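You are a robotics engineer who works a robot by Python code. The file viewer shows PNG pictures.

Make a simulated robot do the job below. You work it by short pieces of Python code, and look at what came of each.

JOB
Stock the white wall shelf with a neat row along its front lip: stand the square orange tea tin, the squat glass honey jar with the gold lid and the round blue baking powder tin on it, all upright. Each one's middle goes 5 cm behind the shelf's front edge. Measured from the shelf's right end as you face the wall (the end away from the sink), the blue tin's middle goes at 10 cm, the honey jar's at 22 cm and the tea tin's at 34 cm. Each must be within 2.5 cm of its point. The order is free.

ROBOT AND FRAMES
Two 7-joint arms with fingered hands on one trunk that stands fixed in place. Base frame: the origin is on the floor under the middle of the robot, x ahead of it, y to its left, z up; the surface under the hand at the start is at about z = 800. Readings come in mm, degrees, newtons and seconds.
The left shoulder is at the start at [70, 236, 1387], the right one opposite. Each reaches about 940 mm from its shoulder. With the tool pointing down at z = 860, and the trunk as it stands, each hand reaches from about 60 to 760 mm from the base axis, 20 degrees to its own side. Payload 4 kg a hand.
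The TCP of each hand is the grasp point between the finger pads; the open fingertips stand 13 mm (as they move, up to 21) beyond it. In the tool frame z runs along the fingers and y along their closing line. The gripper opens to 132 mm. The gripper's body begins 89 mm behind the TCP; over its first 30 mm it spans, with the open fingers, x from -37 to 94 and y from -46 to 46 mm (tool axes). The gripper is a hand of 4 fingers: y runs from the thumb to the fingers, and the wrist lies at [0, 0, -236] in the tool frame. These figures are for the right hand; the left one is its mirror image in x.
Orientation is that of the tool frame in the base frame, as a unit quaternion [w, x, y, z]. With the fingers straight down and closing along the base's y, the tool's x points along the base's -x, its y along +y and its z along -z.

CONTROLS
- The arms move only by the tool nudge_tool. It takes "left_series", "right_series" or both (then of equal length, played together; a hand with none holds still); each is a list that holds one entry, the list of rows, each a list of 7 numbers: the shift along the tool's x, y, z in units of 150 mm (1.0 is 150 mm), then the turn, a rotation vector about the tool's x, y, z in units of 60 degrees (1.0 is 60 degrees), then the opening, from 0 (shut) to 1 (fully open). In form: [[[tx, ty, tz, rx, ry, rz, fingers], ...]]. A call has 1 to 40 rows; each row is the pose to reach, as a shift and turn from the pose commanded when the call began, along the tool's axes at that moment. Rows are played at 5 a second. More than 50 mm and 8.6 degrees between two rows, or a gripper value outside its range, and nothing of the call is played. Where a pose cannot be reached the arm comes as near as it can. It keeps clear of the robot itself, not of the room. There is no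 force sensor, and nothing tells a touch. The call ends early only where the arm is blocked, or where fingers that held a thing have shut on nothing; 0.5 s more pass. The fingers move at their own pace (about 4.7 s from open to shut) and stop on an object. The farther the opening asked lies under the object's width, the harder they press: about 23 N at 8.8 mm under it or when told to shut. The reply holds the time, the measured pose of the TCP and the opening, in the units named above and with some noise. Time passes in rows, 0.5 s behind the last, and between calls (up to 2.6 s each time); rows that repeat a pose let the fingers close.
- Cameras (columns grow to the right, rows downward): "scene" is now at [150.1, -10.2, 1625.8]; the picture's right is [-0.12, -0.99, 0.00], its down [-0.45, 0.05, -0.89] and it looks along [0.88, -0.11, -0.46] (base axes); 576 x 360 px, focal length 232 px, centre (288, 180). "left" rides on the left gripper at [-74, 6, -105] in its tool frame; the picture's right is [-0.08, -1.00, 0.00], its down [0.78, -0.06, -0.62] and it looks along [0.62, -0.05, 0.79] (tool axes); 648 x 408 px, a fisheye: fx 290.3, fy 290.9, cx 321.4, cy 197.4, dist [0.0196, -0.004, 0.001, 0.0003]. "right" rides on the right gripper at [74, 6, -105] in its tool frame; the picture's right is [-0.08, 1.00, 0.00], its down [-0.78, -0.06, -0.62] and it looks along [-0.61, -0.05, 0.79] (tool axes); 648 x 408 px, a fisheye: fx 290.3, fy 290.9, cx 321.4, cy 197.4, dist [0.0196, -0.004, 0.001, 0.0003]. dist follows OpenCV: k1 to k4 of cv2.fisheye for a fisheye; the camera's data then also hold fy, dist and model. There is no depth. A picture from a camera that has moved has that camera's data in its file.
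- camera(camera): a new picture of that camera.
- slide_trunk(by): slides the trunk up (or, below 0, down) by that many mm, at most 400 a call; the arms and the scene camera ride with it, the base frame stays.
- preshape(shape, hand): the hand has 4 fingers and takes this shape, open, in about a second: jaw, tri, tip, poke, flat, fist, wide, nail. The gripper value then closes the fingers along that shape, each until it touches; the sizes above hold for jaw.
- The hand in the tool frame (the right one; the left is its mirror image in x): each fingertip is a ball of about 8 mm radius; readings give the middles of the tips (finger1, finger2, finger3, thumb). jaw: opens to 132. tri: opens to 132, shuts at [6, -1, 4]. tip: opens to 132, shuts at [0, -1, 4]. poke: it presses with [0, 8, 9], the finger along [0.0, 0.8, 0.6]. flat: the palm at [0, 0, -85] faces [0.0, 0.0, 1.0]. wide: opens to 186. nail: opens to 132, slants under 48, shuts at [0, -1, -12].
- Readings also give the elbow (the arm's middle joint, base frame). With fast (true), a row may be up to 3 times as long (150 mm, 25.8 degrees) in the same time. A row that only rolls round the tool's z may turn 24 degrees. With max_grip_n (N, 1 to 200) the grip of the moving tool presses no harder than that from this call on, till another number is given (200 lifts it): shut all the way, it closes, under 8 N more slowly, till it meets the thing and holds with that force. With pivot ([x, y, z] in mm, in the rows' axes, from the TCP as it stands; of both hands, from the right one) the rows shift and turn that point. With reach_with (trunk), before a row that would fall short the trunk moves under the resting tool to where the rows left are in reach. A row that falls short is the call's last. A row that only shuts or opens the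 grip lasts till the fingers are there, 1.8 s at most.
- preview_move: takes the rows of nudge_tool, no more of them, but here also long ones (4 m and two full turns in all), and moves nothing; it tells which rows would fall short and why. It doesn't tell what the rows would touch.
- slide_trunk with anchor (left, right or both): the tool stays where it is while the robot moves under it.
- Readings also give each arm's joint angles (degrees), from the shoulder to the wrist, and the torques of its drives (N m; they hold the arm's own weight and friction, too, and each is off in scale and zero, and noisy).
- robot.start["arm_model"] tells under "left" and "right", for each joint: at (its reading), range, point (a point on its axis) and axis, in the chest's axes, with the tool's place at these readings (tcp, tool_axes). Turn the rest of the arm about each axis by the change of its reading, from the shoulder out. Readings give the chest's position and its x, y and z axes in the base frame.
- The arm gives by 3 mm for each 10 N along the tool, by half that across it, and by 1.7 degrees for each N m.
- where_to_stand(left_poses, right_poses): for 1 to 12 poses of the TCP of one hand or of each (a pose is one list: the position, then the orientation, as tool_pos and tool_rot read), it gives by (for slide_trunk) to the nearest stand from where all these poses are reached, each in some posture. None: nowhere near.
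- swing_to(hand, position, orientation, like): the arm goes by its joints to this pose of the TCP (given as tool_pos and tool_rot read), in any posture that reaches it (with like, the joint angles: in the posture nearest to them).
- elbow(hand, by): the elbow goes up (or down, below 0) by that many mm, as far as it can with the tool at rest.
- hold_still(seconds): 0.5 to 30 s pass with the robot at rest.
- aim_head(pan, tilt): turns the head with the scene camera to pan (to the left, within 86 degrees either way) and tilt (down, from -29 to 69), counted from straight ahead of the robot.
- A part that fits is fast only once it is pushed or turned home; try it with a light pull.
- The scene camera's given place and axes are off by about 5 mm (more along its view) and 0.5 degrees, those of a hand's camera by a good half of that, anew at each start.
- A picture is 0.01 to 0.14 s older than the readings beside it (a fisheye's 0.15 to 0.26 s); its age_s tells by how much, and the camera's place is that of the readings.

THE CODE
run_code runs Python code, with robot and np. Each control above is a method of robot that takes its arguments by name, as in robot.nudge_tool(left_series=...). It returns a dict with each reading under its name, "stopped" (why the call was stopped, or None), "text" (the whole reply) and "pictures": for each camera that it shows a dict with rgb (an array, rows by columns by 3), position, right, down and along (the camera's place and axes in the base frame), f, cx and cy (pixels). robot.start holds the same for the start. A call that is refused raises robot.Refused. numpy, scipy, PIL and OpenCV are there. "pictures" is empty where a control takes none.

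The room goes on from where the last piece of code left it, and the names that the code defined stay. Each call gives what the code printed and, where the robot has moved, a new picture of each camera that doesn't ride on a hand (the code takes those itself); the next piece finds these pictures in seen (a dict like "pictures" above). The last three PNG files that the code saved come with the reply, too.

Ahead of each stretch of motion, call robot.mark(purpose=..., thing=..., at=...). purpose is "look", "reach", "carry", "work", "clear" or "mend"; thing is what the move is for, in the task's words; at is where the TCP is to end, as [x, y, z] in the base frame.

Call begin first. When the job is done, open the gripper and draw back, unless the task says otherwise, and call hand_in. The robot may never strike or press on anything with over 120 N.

Request:
begin()

```text
The code runs in /workdir/runs/start0.
clock: 0.0
left_tool_pos: [582.9, 236.1, 1352.4]
left_tool_rot: [0.0, 0.0, 1.0, 0.0]
left_gripper_width: 132.0
left_shape: jaw
left_fingertips: [[-22.8, 73.8, 5.2], [-0.3, 73.6, 4.6], [23.3, 73.7, 5.3], [0.3, -75.7, 4.7]]
left_joint angles: [141.7, 19.3, -135.4, 75.5, -83.7, 51.3, -141.0]
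left_joint torques: [25.75, -1.31, 3.86, -4.25, 0.13, -0.09, 0.27]
left_elbow: [297.1, 331.1, 1635.7]
right_tool_pos: [568.2, -107.5, 1433.6]
right_tool_rot: [0.0, 0.0, 1.0, 0.0]
right_gripper_width: 131.7
right_shape: jaw
right_fingertips: [[23.1, 74.4, 4.9], [1.1, 74.4, 5.2], [-22.5, 74.6, 5.5], [0.3, -75.2, 4.3]]
right_joint angles: [148.4, -4.3, -145.7, 62.3, -84.2, 75.9, 37.8]
right_joint torques: [17.59, 3.72, 1.31, -8.07, 0.06, -0.11, 0.17]
right_elbow: [275.4, -192.8, 1665.5]
trunk travel left (down, up): [-866.0, 74.0]
chest position: [5.1, -0.3, 1385.8]
chest axes: [[1.0, 0.0, -0.0038], [0.0, 1.0, -0.0007], [0.0038, 0.0007, 1.0]]
head pan, tilt: [-6.8, 27.0]
at 0 s; pictures: scene
```

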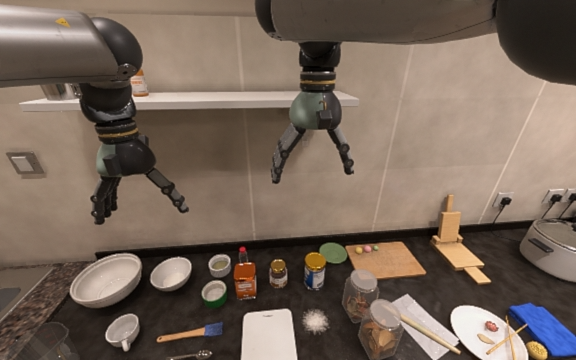

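```python
from PIL import Image
import json
def save(p,name,scale=2,crop=None):
    im=Image.fromarray(p['rgb'].astype(np.uint8))
    if crop: im=im.crop(crop)
    im=im.resize((int(im.width*scale),int(im.height*scale)),Image.LANCZOS); im.save(name)
print({k:v for k,v in robot.start.items() if k not in('pictures','text')})
P={}
for c in ['scene','left','right']:
    r=robot.camera(camera=c)
    p=r['pictures'][c]; P[c]=p
    print(c,{k:v for k,v in p.items() if k!='rgb'})
    save(p,c+'.png',2.5 if c=='scene' else 2)
```

```text
{'stopped': None, 'clock': 0.0, 'left_tool_pos': [582.9, 236.1, 1352.4], 'left_tool_rot': [0.0, 0.0, 1.0, 0.0], 'left_gripper_width': 132.0, 'left_shape': 'jaw', 'left_fingertips': [[-22.8, 73.8, 5.2], [-0.3, 73.6, 4.6], [23.3, 73.7, 5.3], [0.3, -75.7, 4.7]], 'left_joint angles': [141.7, 19.3, -135.4, 75.5, -83.7, 51.3, -141.0], 'left_joint torques': [25.75, -1.31, 3.86, -4.25, 0.13, -0.09, 0.27], 'left_elbow': [297.1, 331.1, 1635.7], 'right_tool_pos': [568.2, -107.5, 1433.6], 'right_tool_rot': [0.0, 0.0, 1.0, 0.0], 'right_gripper_width': 131.7, 'right_shape': 'jaw', 'right_fingertips': [[23.1, 74.4, 4.9], [1.1, 74.4, 5.2], [-22.5, 74.6, 5.5], [0.3, -75.2, 4.3]], 'right_joint angles': [148.4, -4.3, -145.7, 62.3, -84.2, 75.9, 37.8], 'right_joint torques': [17.59, 3.72, 1.31, -8.07, 0.06, -0.11, 0.17], 'right_elbow': [275.4, -192.8, 1665.5], 'trunk travel left (down, up)': [-866.0, 74.0], 'chest position': [5.1, -0.3, 1385.8], 'chest axes': [[1.0, 0.0, -0.0038], [0.0, 1.0, -0.0007], [0.0038, 0.0007, 1.0]], 'head pan, tilt': [-6.8, 27.0], 'arm_model': {'left': {'at': [141.68, 19.26, -135.37, 75.51, -83.72, 51.34, -141.0], 'range': [[-66.0, 170.0], [-23.0, 147.0], [-147.0, 147.0], [2.0, 144.0], [-84.0, 84.0], [-115.0, 115.0], [-172.0, 172.0]], 'point':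 [[64.7, 161.3, 0.6], [64.7, 234.6, 0.7], [125.4, 268.9, 78.1], [289.1, 328.2, 250.7], [532.9, 186.6, 257.7], [571.8, 234.3, 209.0], [572.2, 234.3, 154.0]], 'axis': [[0.0, -1.0, -0.0007], [-0.7869, -0.0004, 0.617], [-0.5825, -0.3294, -0.7431], [0.408, 0.6722, -0.6178], [-0.388, -0.4848, -0.7838], [-0.7768, 0.6297, -0.005], [-0.0068, -0.0005, 1.0]], 'slides': [False, False, False, False, False, False, False], 'tcp': [573.4, 234.4, -27.4], 'tool_axes': [[-1.0, 0.0005, -0.0068], [0.0005, 1.0, 0.0005], [0.0068, 0.0005, -1.0]]}, 'right': {'at': [148.41, -4.33, -145.73, 62.32, -84.2, 75.86, 37.78], 'range': [[-66.0, 170.0], [-23.0, 147.0], [-147.0, 147.0], [2.0, 144.0], [-84.0, 84.0], [-115.0, 115.0], [-172.0, 172.0]], 'point': [[64.8, -163.2, 0.4], [64.8, -236.4, 0.4], [118.9, -228.6, 89.1], [266.5, -192.8, 281.5], [508.1, -49.7, 307.1], [554.9, -109.8, 288.2], [555.3, -109.7, 233.2]], 'axis': [[0.0, -1.0, -0.0007], [0.8538, 0.0004, -0.5206], [0.5191, 0.075, 0.8514], [-0.5133, 0.8239, 0.2404], [0.1423, -0.1946, 0.9705], [0.7901, 0.6129, 0.0071], [0.0077, 0.0016, -1.0]], 'slides': [False, False, False, False, False, False, False], 'tcp': [556.7, -109.4, 51.8], 'tool_axes': [[-1.0, -0.0004, -0.0077], [-0.0004, 1.0, 0.0016], [0.0077, 0.0016, -1.0]]}}}
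scene {'position': array([ 150.1,  -10.2, 1625.8]), 'right': array([-0.1185, -0.993 ,  0.0011]), 'down': array([-0.4543,  0.0532, -0.8893]), 'along': array([ 0.883 , -0.1059, -0.4574]), 'f': 231.7, 'cx': 288.0, 'cy': 180.0, 'age_s': 0.035}
left {'position': array([ 657.8,  242.1, 1459.8]), 'right': array([ 7.800e-02, -9.969e-01,  4.000e-04]), 'down': array([-0.7851, -0.0612,  0.6164]), 'along': array([-0.6144, -0.0483, -0.7874]), 'f': 290.3, 'cx': 321.4, 'cy': 197.4, 'fy': 290.9, 'dist': array([ 0.0196, -0.004 ,  0.001 ,  0.0003]), 'model': 'fisheye', 'age_s': 0.214}
right {'position': array([ 493.6, -102.4, 1539.8]), 'right': array([ 7.66e-02,  9.97e-01, -6.00e-04]), 'down': array([ 0.7843, -0.0599,  0.6175]), 'along': array([ 0.6156, -0.0477, -0.7867]), 'f': 290.3, 'cx': 321.4, 'cy': 197.4, 'fy': 290.9, 'dist': array([ 0.0196, -0.004 ,  0.001 ,  0.0003]), 'model': 'fisheye', 'age_s': 0.191}
at 0 s; pictures: scene.png, left.png, right.png
```

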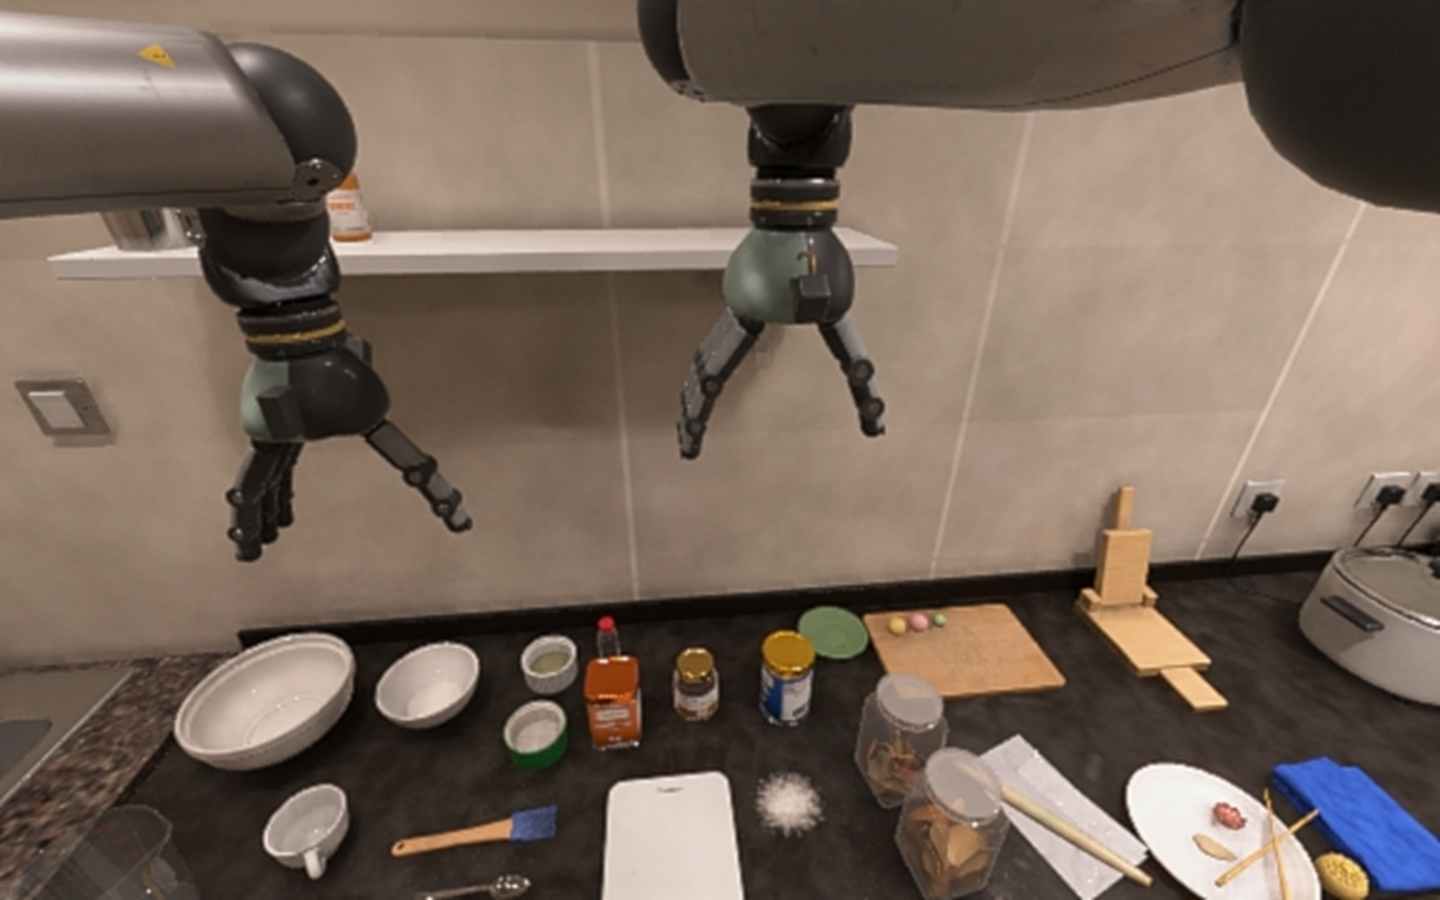

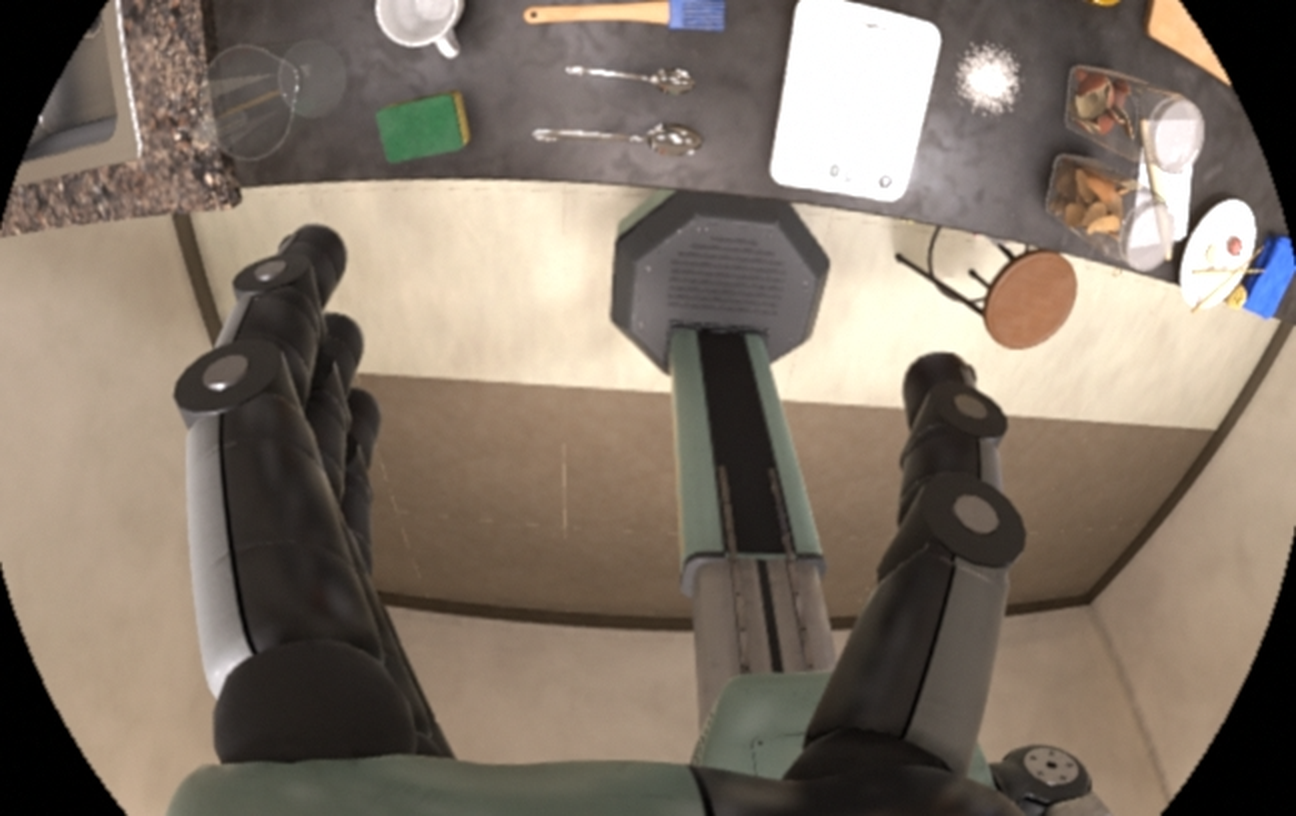

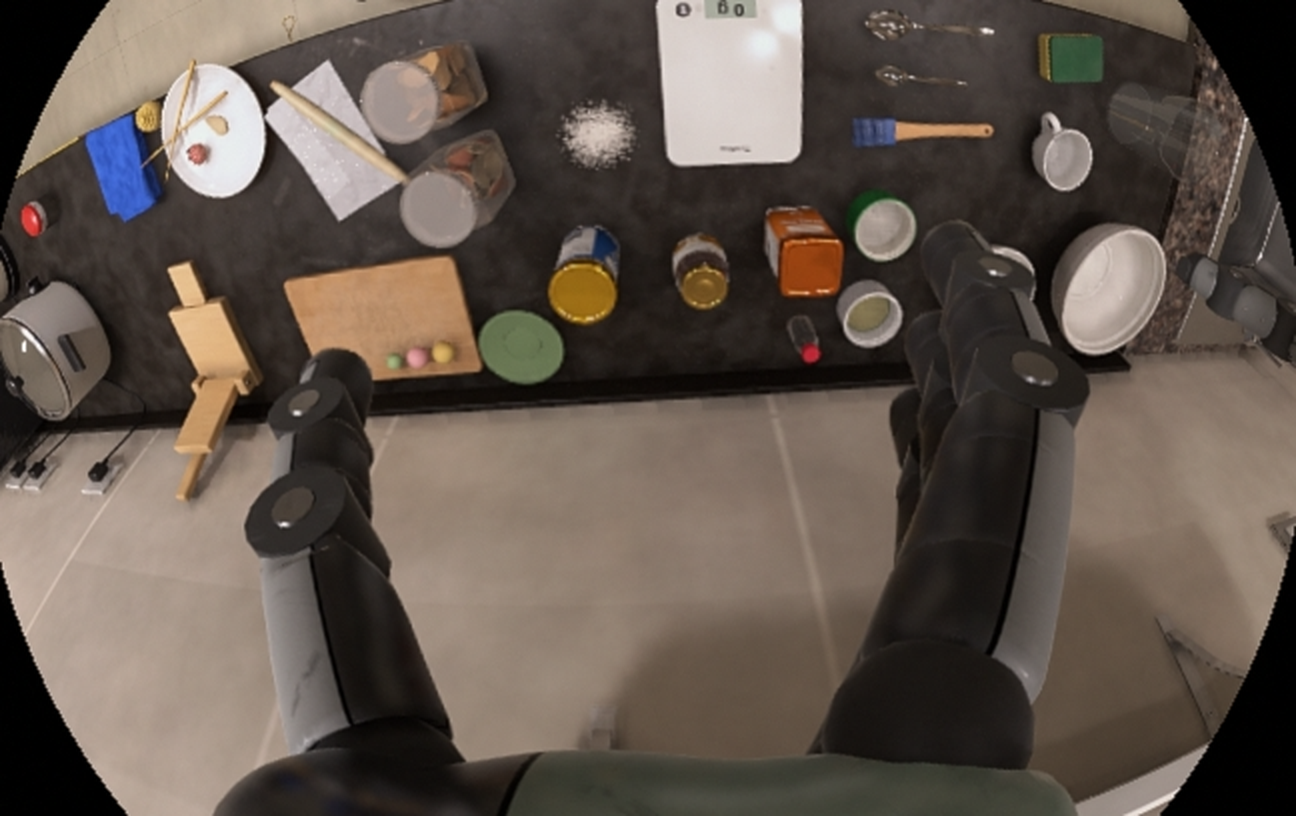

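```python
import cv2
from scipy.spatial.transform import Rotation as Rot, Slerp
from PIL import ImageDraw
def ray(p,u,v):
    if p.get('model')=='fisheye':
        K=np.array([[p['f'],0,p['cx']],[0,p['fy'],p['cy']],[0,0,1]])
        xd=(u-p['cx'])/p['f']; yd=(v-p['cy'])/p['fy']; td=np.hypot(xd,yd); k=p['dist']; t=td
        for _ in range(20): t=td/(1+k[0]*t**2+k[1]*t**4+k[2]*t**6+k[3]*t**8)
        s=np.sin(t)/max(td,1e-9); c=np.array([xd*s,yd*s,np.cos(t)])
    else:
        c=np.array([(u-p['cx'])/p['f'],(v-p['cy'])/p['f'],1.])
    d=c[0]*np.array(p['right'])+c[1]*np.array(p['down'])+c[2]*np.array(p['along'])
    return np.array(p['position'],float),d/np.linalg.norm(d)
def proj(p,X):
    X=np.atleast_2d(np.array(X,float))-p['position']
    c=np.stack([X@p['right'],X@p['down'],X@p['along']],1)
    if p.get('model')=='fisheye':
        r=np.hypot(c[:,0],c[:,1]); t=np.arctan2(r,c[:,2]);k=p['dist']
        td=t*(1+k[0]*t**2+k[1]*t**4+k[2]*t**6+k[3]*t**8)
        return np.stack([p['cx']+p['f']*td*c[:,0]/r,p['cy']+p['fy']*td*c[:,1]/r],1)
    return np.stack([p['cx']+p['f']*c[:,0]/c[:,2],p['cy']+p['f']*c[:,1]/c[:,2]],1)
def onplane(p,u,v,ax,val):
    o,d=ray(p,u,v); return o+d*(val-o[ax])/d[ax]
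def tri(*obs):
    A=np.zeros((3,3));b=np.zeros(3);R=[]
    for p,u,v in obs:
        o,d=ray(p,u,v);M=np.eye(3)-np.outer(d,d);A+=M;b+=M@o;R.append((o,M))
    X=np.linalg.solve(A,b); return X.round(1),[round(float(np.linalg.norm(M@(X-o))),1) for o,M in R]
def zoom(p,name,box,s=8,grid=10,pts=None):
    im=Image.fromarray(p['rgb'].astype(np.uint8)).crop(box); im=im.resize((im.width*s,im.height*s),Image.BICUBIC)
    d=ImageDraw.Draw(im)
    if grid:
        for x in range((box[0]//grid+1)*grid,box[2],grid):
            X=(x-box[0]+.5)*s; d.line([X,0,X,8],fill='cyan'); d.text((X+2,8),str(x),fill='cyan')
        for y in range((box[1]//grid+1)*grid,box[3],grid):
            Y=(y-box[1]+.5)*s; d.line([0,Y,8,Y],fill='cyan'); d.text((10,Y-5),str(y),fill='cyan')
    if pts is not None:
        for u,v in proj(p,pts):
            X=(u-box[0]+.5)*s;Y=(v-box[1]+.5)*s; d.ellipse([X-1.2,Y-1.2,X+1.2,Y+1.2],fill='lime')
    im.save(name)
def avg(c,n=6):
    ps=[robot.camera(camera=c)['pictures'][c] for _ in range(n)]
    p=dict(ps[-1]); p['rgb']=np.mean([q['rgb'].astype(float) for q in ps],0)
    for k in('position','right','down','along'): p[k]=np.mean([q[k] for q in ps],0)
    return p
S0=avg('scene');R0=avg('right');L0=avg('left')
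zoom(S0,'a.png',(195,230,355,320),9)
zoom(R0,'b.png',(255,85,465,205),7)
zoom(S0,'c.png',(240,70,400,160),9)
```

```text
at 0 s; pictures: a.png, b.png, c.png
```

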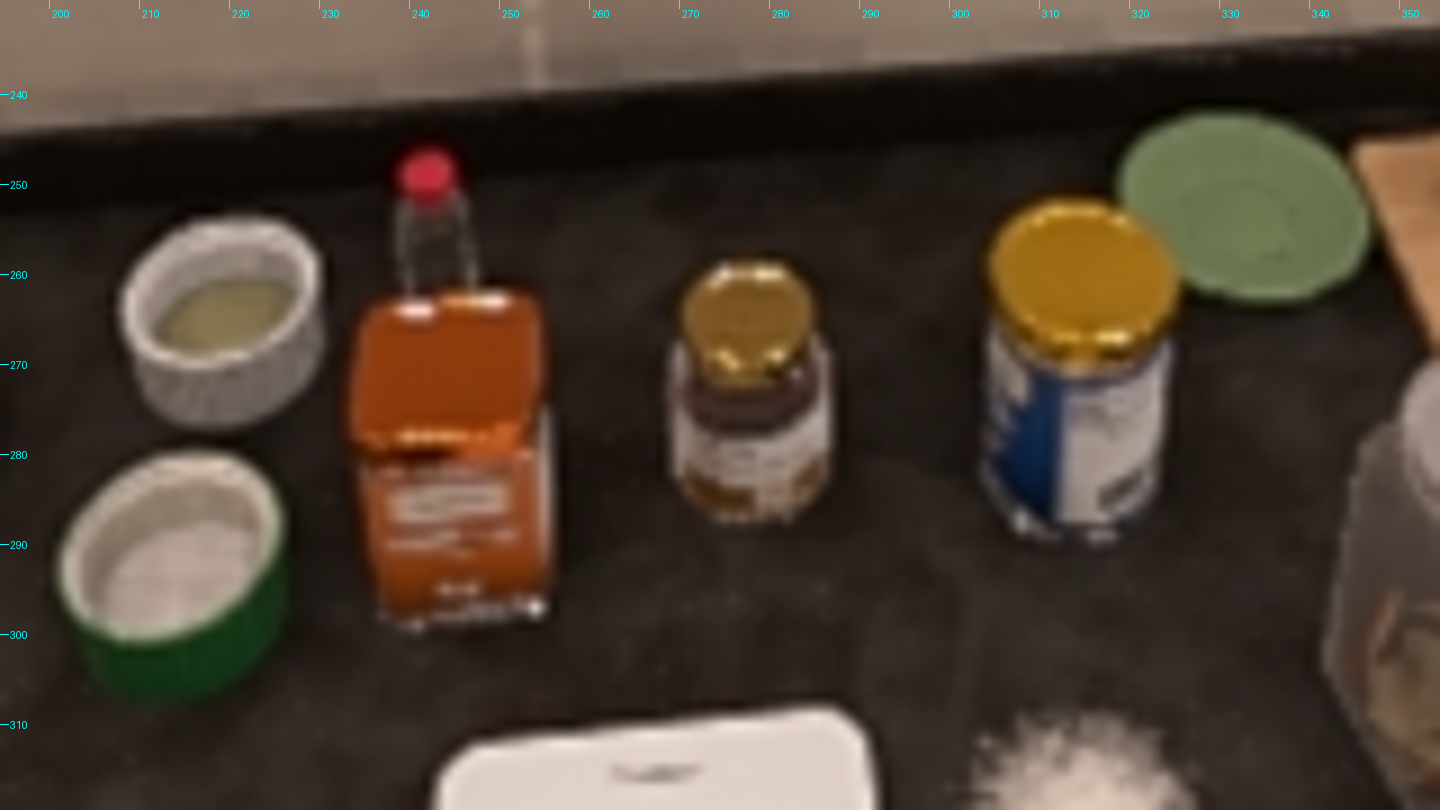

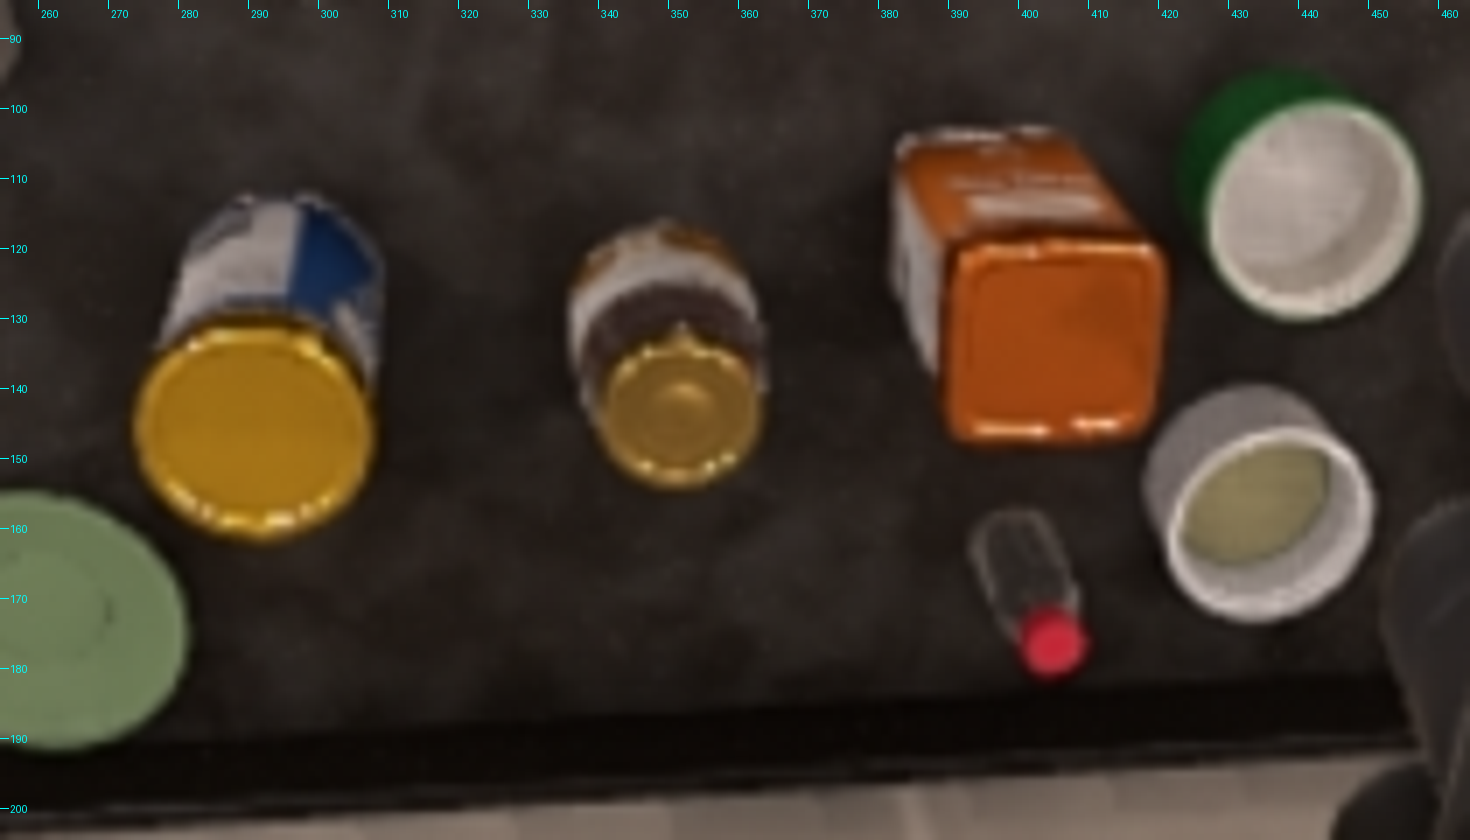

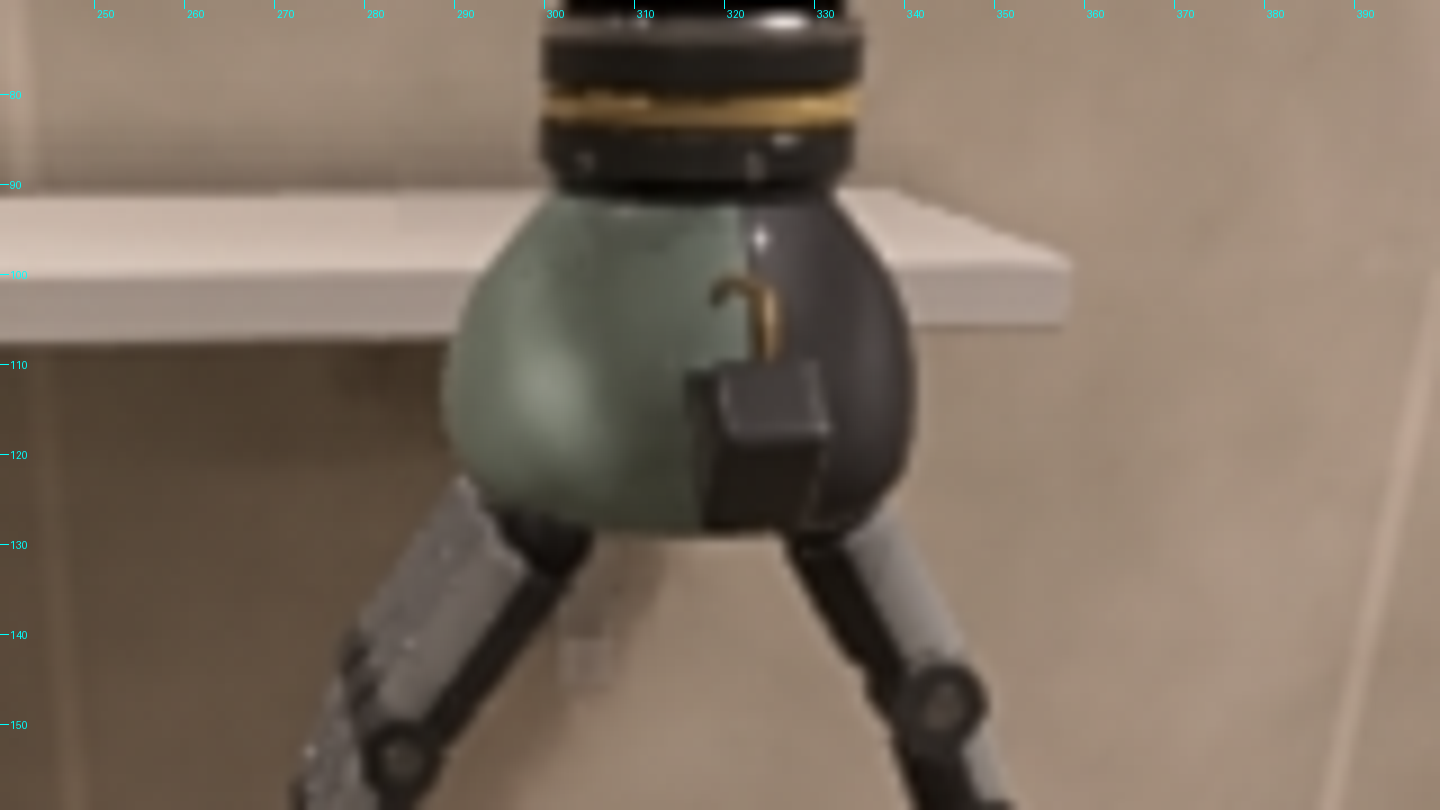

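```python
def zoom(p,name,box,s=8,grid=10,pts=None,gam=1):
    im=Image.fromarray((255*(p['rgb']/255.)**gam).astype(np.uint8)).crop(box); im=im.resize((im.width*s,im.height*s),Image.BICUBIC)
    d=ImageDraw.Draw(im)
    if grid:
        for x in range((box[0]//grid+1)*grid,box[2],grid):
            X=(x-box[0])*s; d.line([X,0,X,8],fill='cyan'); d.text((X+2,8),str(x),fill='cyan')
        for y in range((box[1]//grid+1)*grid,box[3],grid):
            Y=(y-box[1])*s; d.line([0,Y,8,Y],fill='cyan'); d.text((10,Y-5),str(y),fill='cyan')
    if pts is not None:
        for u,v in proj(p,pts):
            X=(u-box[0])*s;Y=(v-box[1])*s; d.ellipse([X-1.2,Y-1.2,X+1.2,Y+1.2],fill='lime')
    im.save(name)
a=lambda X,Y:(S0,195+X/9,230+Y/9)
b=lambda X,Y:(R0,255+X/7,85+Y/7)
s=lambda X,Y:(S0,X/2.5,Y/2.5)
r_=lambda X,Y:(R0,X/2,Y/2)
l_=lambda X,Y:(L0,X/2,Y/2)
print('blue',tri(a(1084,274),b(255,433)))
print('honey',tri(a(748,315),b(683,414)))
print('tea',tri(a(449,368),b(1055,344)))
print('redcap',tri(a(428,170),b(1053,647)))
print('green ramekin',tri(a(172,546),b(1315,211)))
print('white ramekin',tri(a(221,291),b(1271,524)))
print('saucer',tri(s(833,632),r_(521,346)))
print('salt',tri(s(788,803),r_(597,135),l_(988,79)))
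print('scale logo',tri(s(669,790),r_(735,149),l_(876,26)))
print('brush hole',tri(s(399,850),r_(986,130),l_(531,15)))
print('pink',tri(s(919,622),r_(417,356)))
print('board corner',tri(s(1063,683),r_(286,281)))
print('paper',tri(s(1019,735),r_(340,219)))
print('grout',tri(a(536,92),b(910,785)))
print('grout2',tri(s(933,577),r_(394,417)))
print('jar lid1',tri(s(910,699),r_(438,210),l_(1178,133)))
print('jar lid2',tri(s(963,782),r_(399,102),l_(1149,230)))
print('plug',tri(s(1266,502),r_(98,470)))
zoom(R0,'a.png',(480,270,648,408),8)
zoom(R0,'b.png',(240,320,380,408),8)
zoom(S0,'c.png',(0,50,240,170),6)
```

```text
blue (array([ 834.8, -206.4,  888.7]), [1.2, 1.2])
honey (array([849.3, -50.8, 867.5]), [2.2, 2.2])
tea (array([815.4,  83.1, 889.7]), [2.6, 2.6])
redcap (array([968.2, 102.5, 861.6]), [2.2, 2.2])
green ramekin (array([792.6, 207. , 822.4]), [2.4, 2.4])
white ramekin (array([934.7, 205.6, 825.9]), [2.7, 2.7])
saucer (array([ 979. , -336.1,  774.5]), [1.0, 1.0])
salt (array([ 650.9, -173.2,  790.1]), [5.9, 5.1, 3.5])
scale logo (array([674.7,  -2.7, 816.4]), [6.4, 5.0, 4.5])
brush hole (array([644.3, 361.6, 795.3]), [2.4, 4.0, 2.3])
pink (array([ 975.2, -513.2,  784.7]), [0.0, 0.0])
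board corner (array([ 813.1, -718.6,  769.3]), [0.9, 0.9])
paper (array([ 730.1, -584.4,  758.9]), [0.1, 0.1])
grout (array([1068. ,   53.1,  820.5]), [3.9, 3.9])
grout2 (array([1092.7, -595.4,  795.1]), [0.0, 0.0])
jar lid1 (array([ 675. , -340.1,  957.4]), [6.9, 4.2, 4.9])
jar lid2 (array([ 553.1, -356.7,  953.6]), [5.0, 1.8, 3.8])
plug (array([ 1061.2, -1303.9,   958.4]), [1.3, 1.3])
at 0 s; pictures: a.png, b.png, c.png
```

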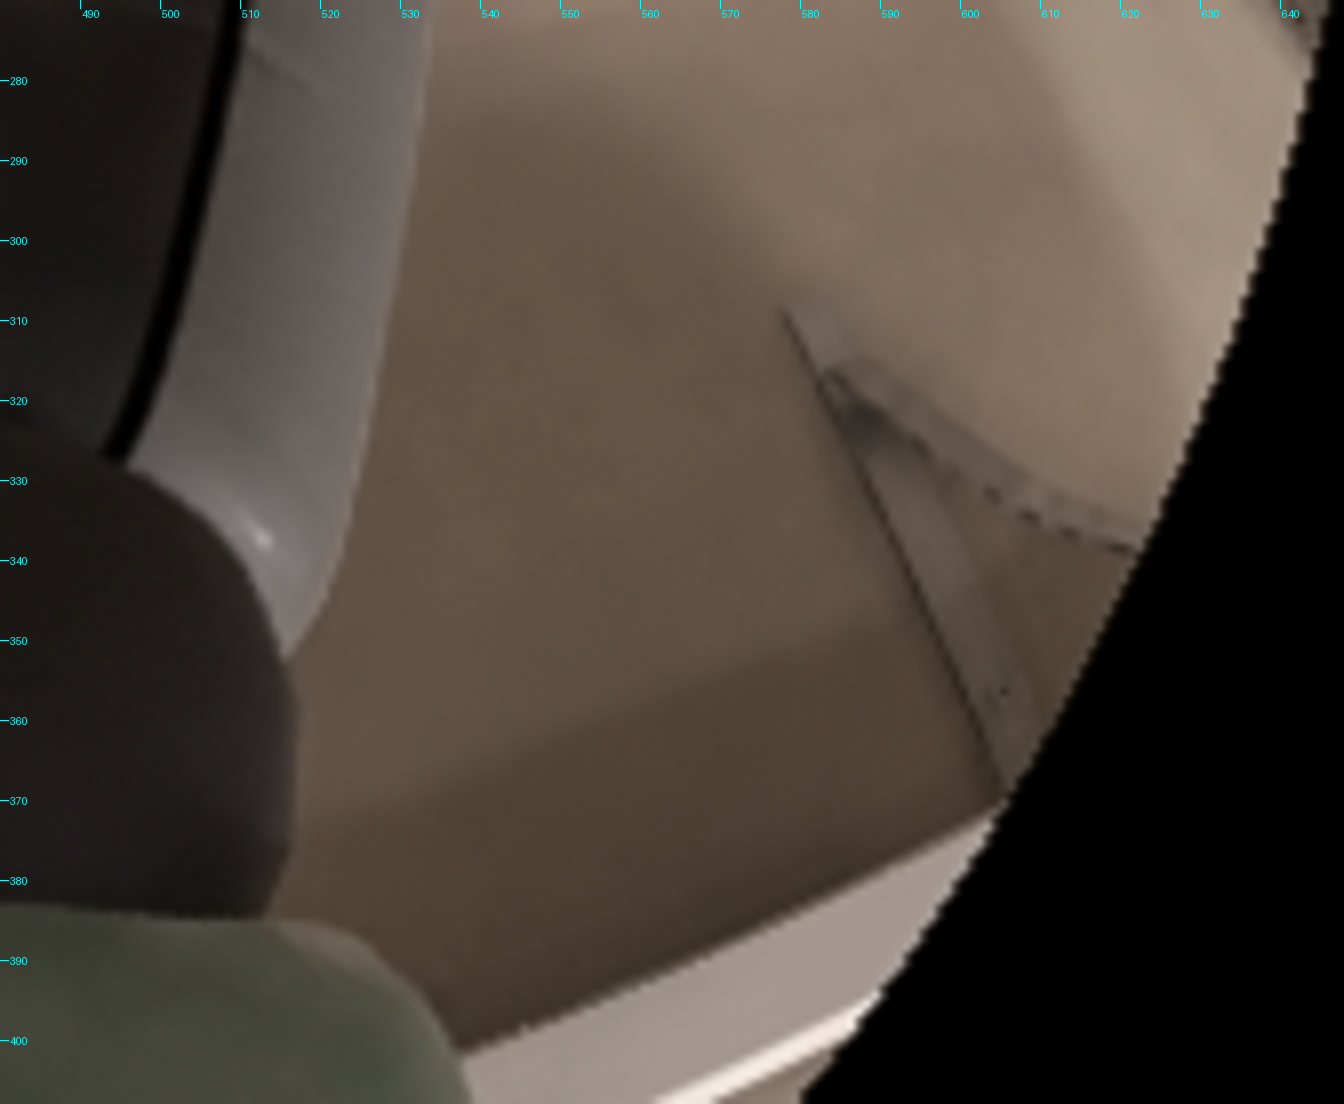

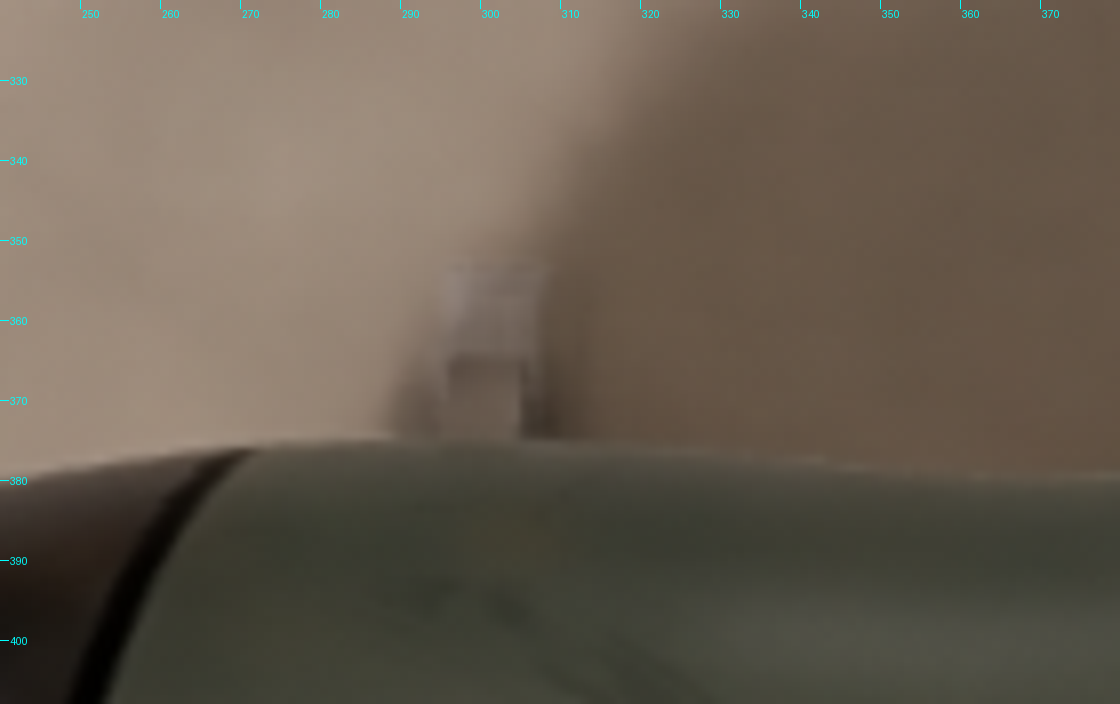

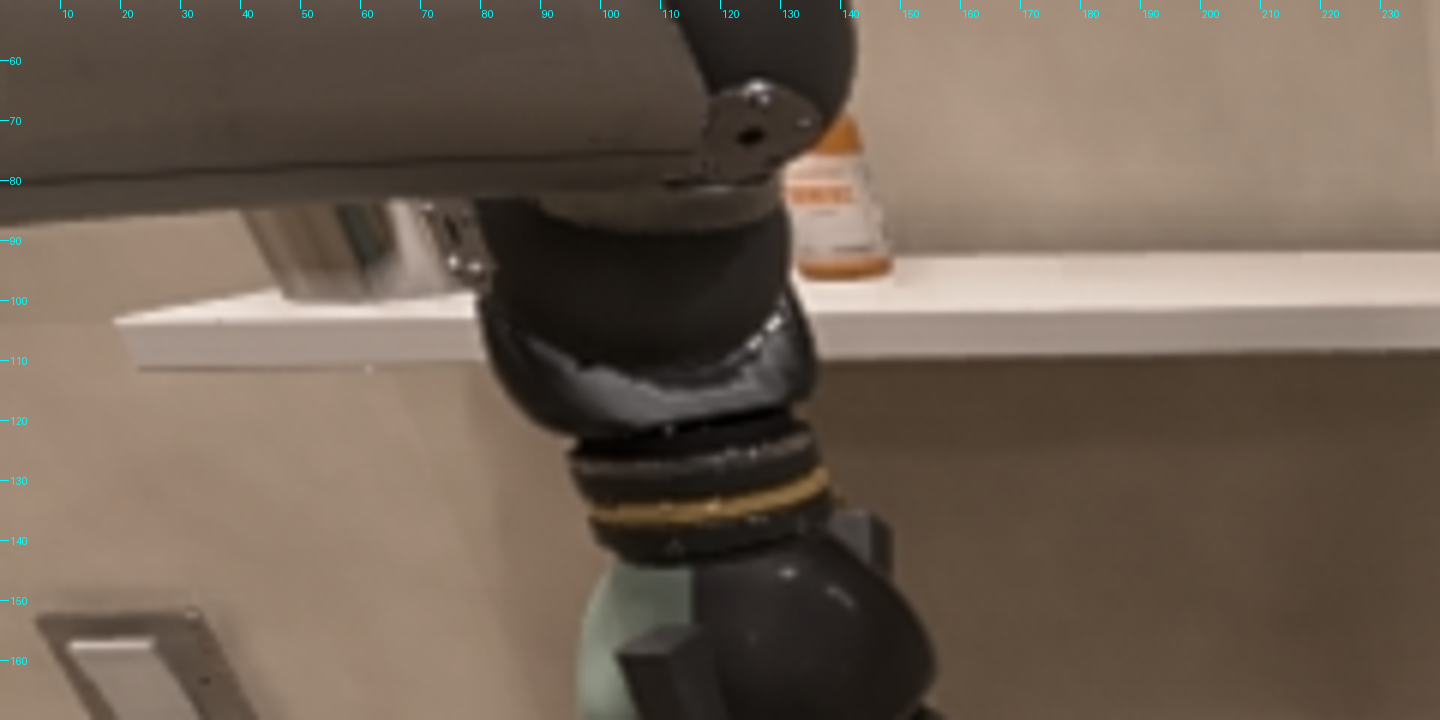

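```python
for xw in (1030,1045,1060):
    B=onplane(S0,339.5,91,0,xw); F=onplane(S0,359,99,2,B[2]); Fl=onplane(S0,19,103.5,2,B[2]); Fb=onplane(S0,358,106,0,F[0])
    print(B.round(),F.round(),Fl.round(),Fb.round(), onplane(S0,150,92.7,0,xw).round(), 'R:',onplane(R0,539,401.5,0,F[0]).round(),onplane(R0,603,372.3,0,F[0]).round(),onplane(R0,562,407,0,F[0]).round())
zoom(S0,'a.png',(120,230,440,360),5,20)
zoom(R0,'b.png',(120,0,440,200),5,20)
zoom(L0,'c.png',(250,0,648,160),4,20)
```

```text
[1030. -306. 1527.] [ 828. -299. 1527.] [ 849.  605. 1527.] [ 828. -299. 1508.] [1030.  354. 1530.] R: [ 828.  122. 1515.] [ 828.  239. 1515.] [ 828.  152. 1533.]
[1045. -311. 1526.] [ 840. -304. 1526.] [ 861.  615. 1526.] [ 840. -304. 1505.] [1045.  360. 1528.] R: [ 840.  130. 1514.] [ 840.  251. 1514.] [ 840.  161. 1533.]
[1060. -316. 1524.] [ 852. -309. 1524.] [ 873.  626. 1524.] [ 852. -309. 1503.] [1060.  366. 1526.] R: [ 852.  138. 1513.] [ 852.  262. 1513.] [ 852.  170. 1532.]
at 0 s; pictures: a.png, b.png, c.png
```

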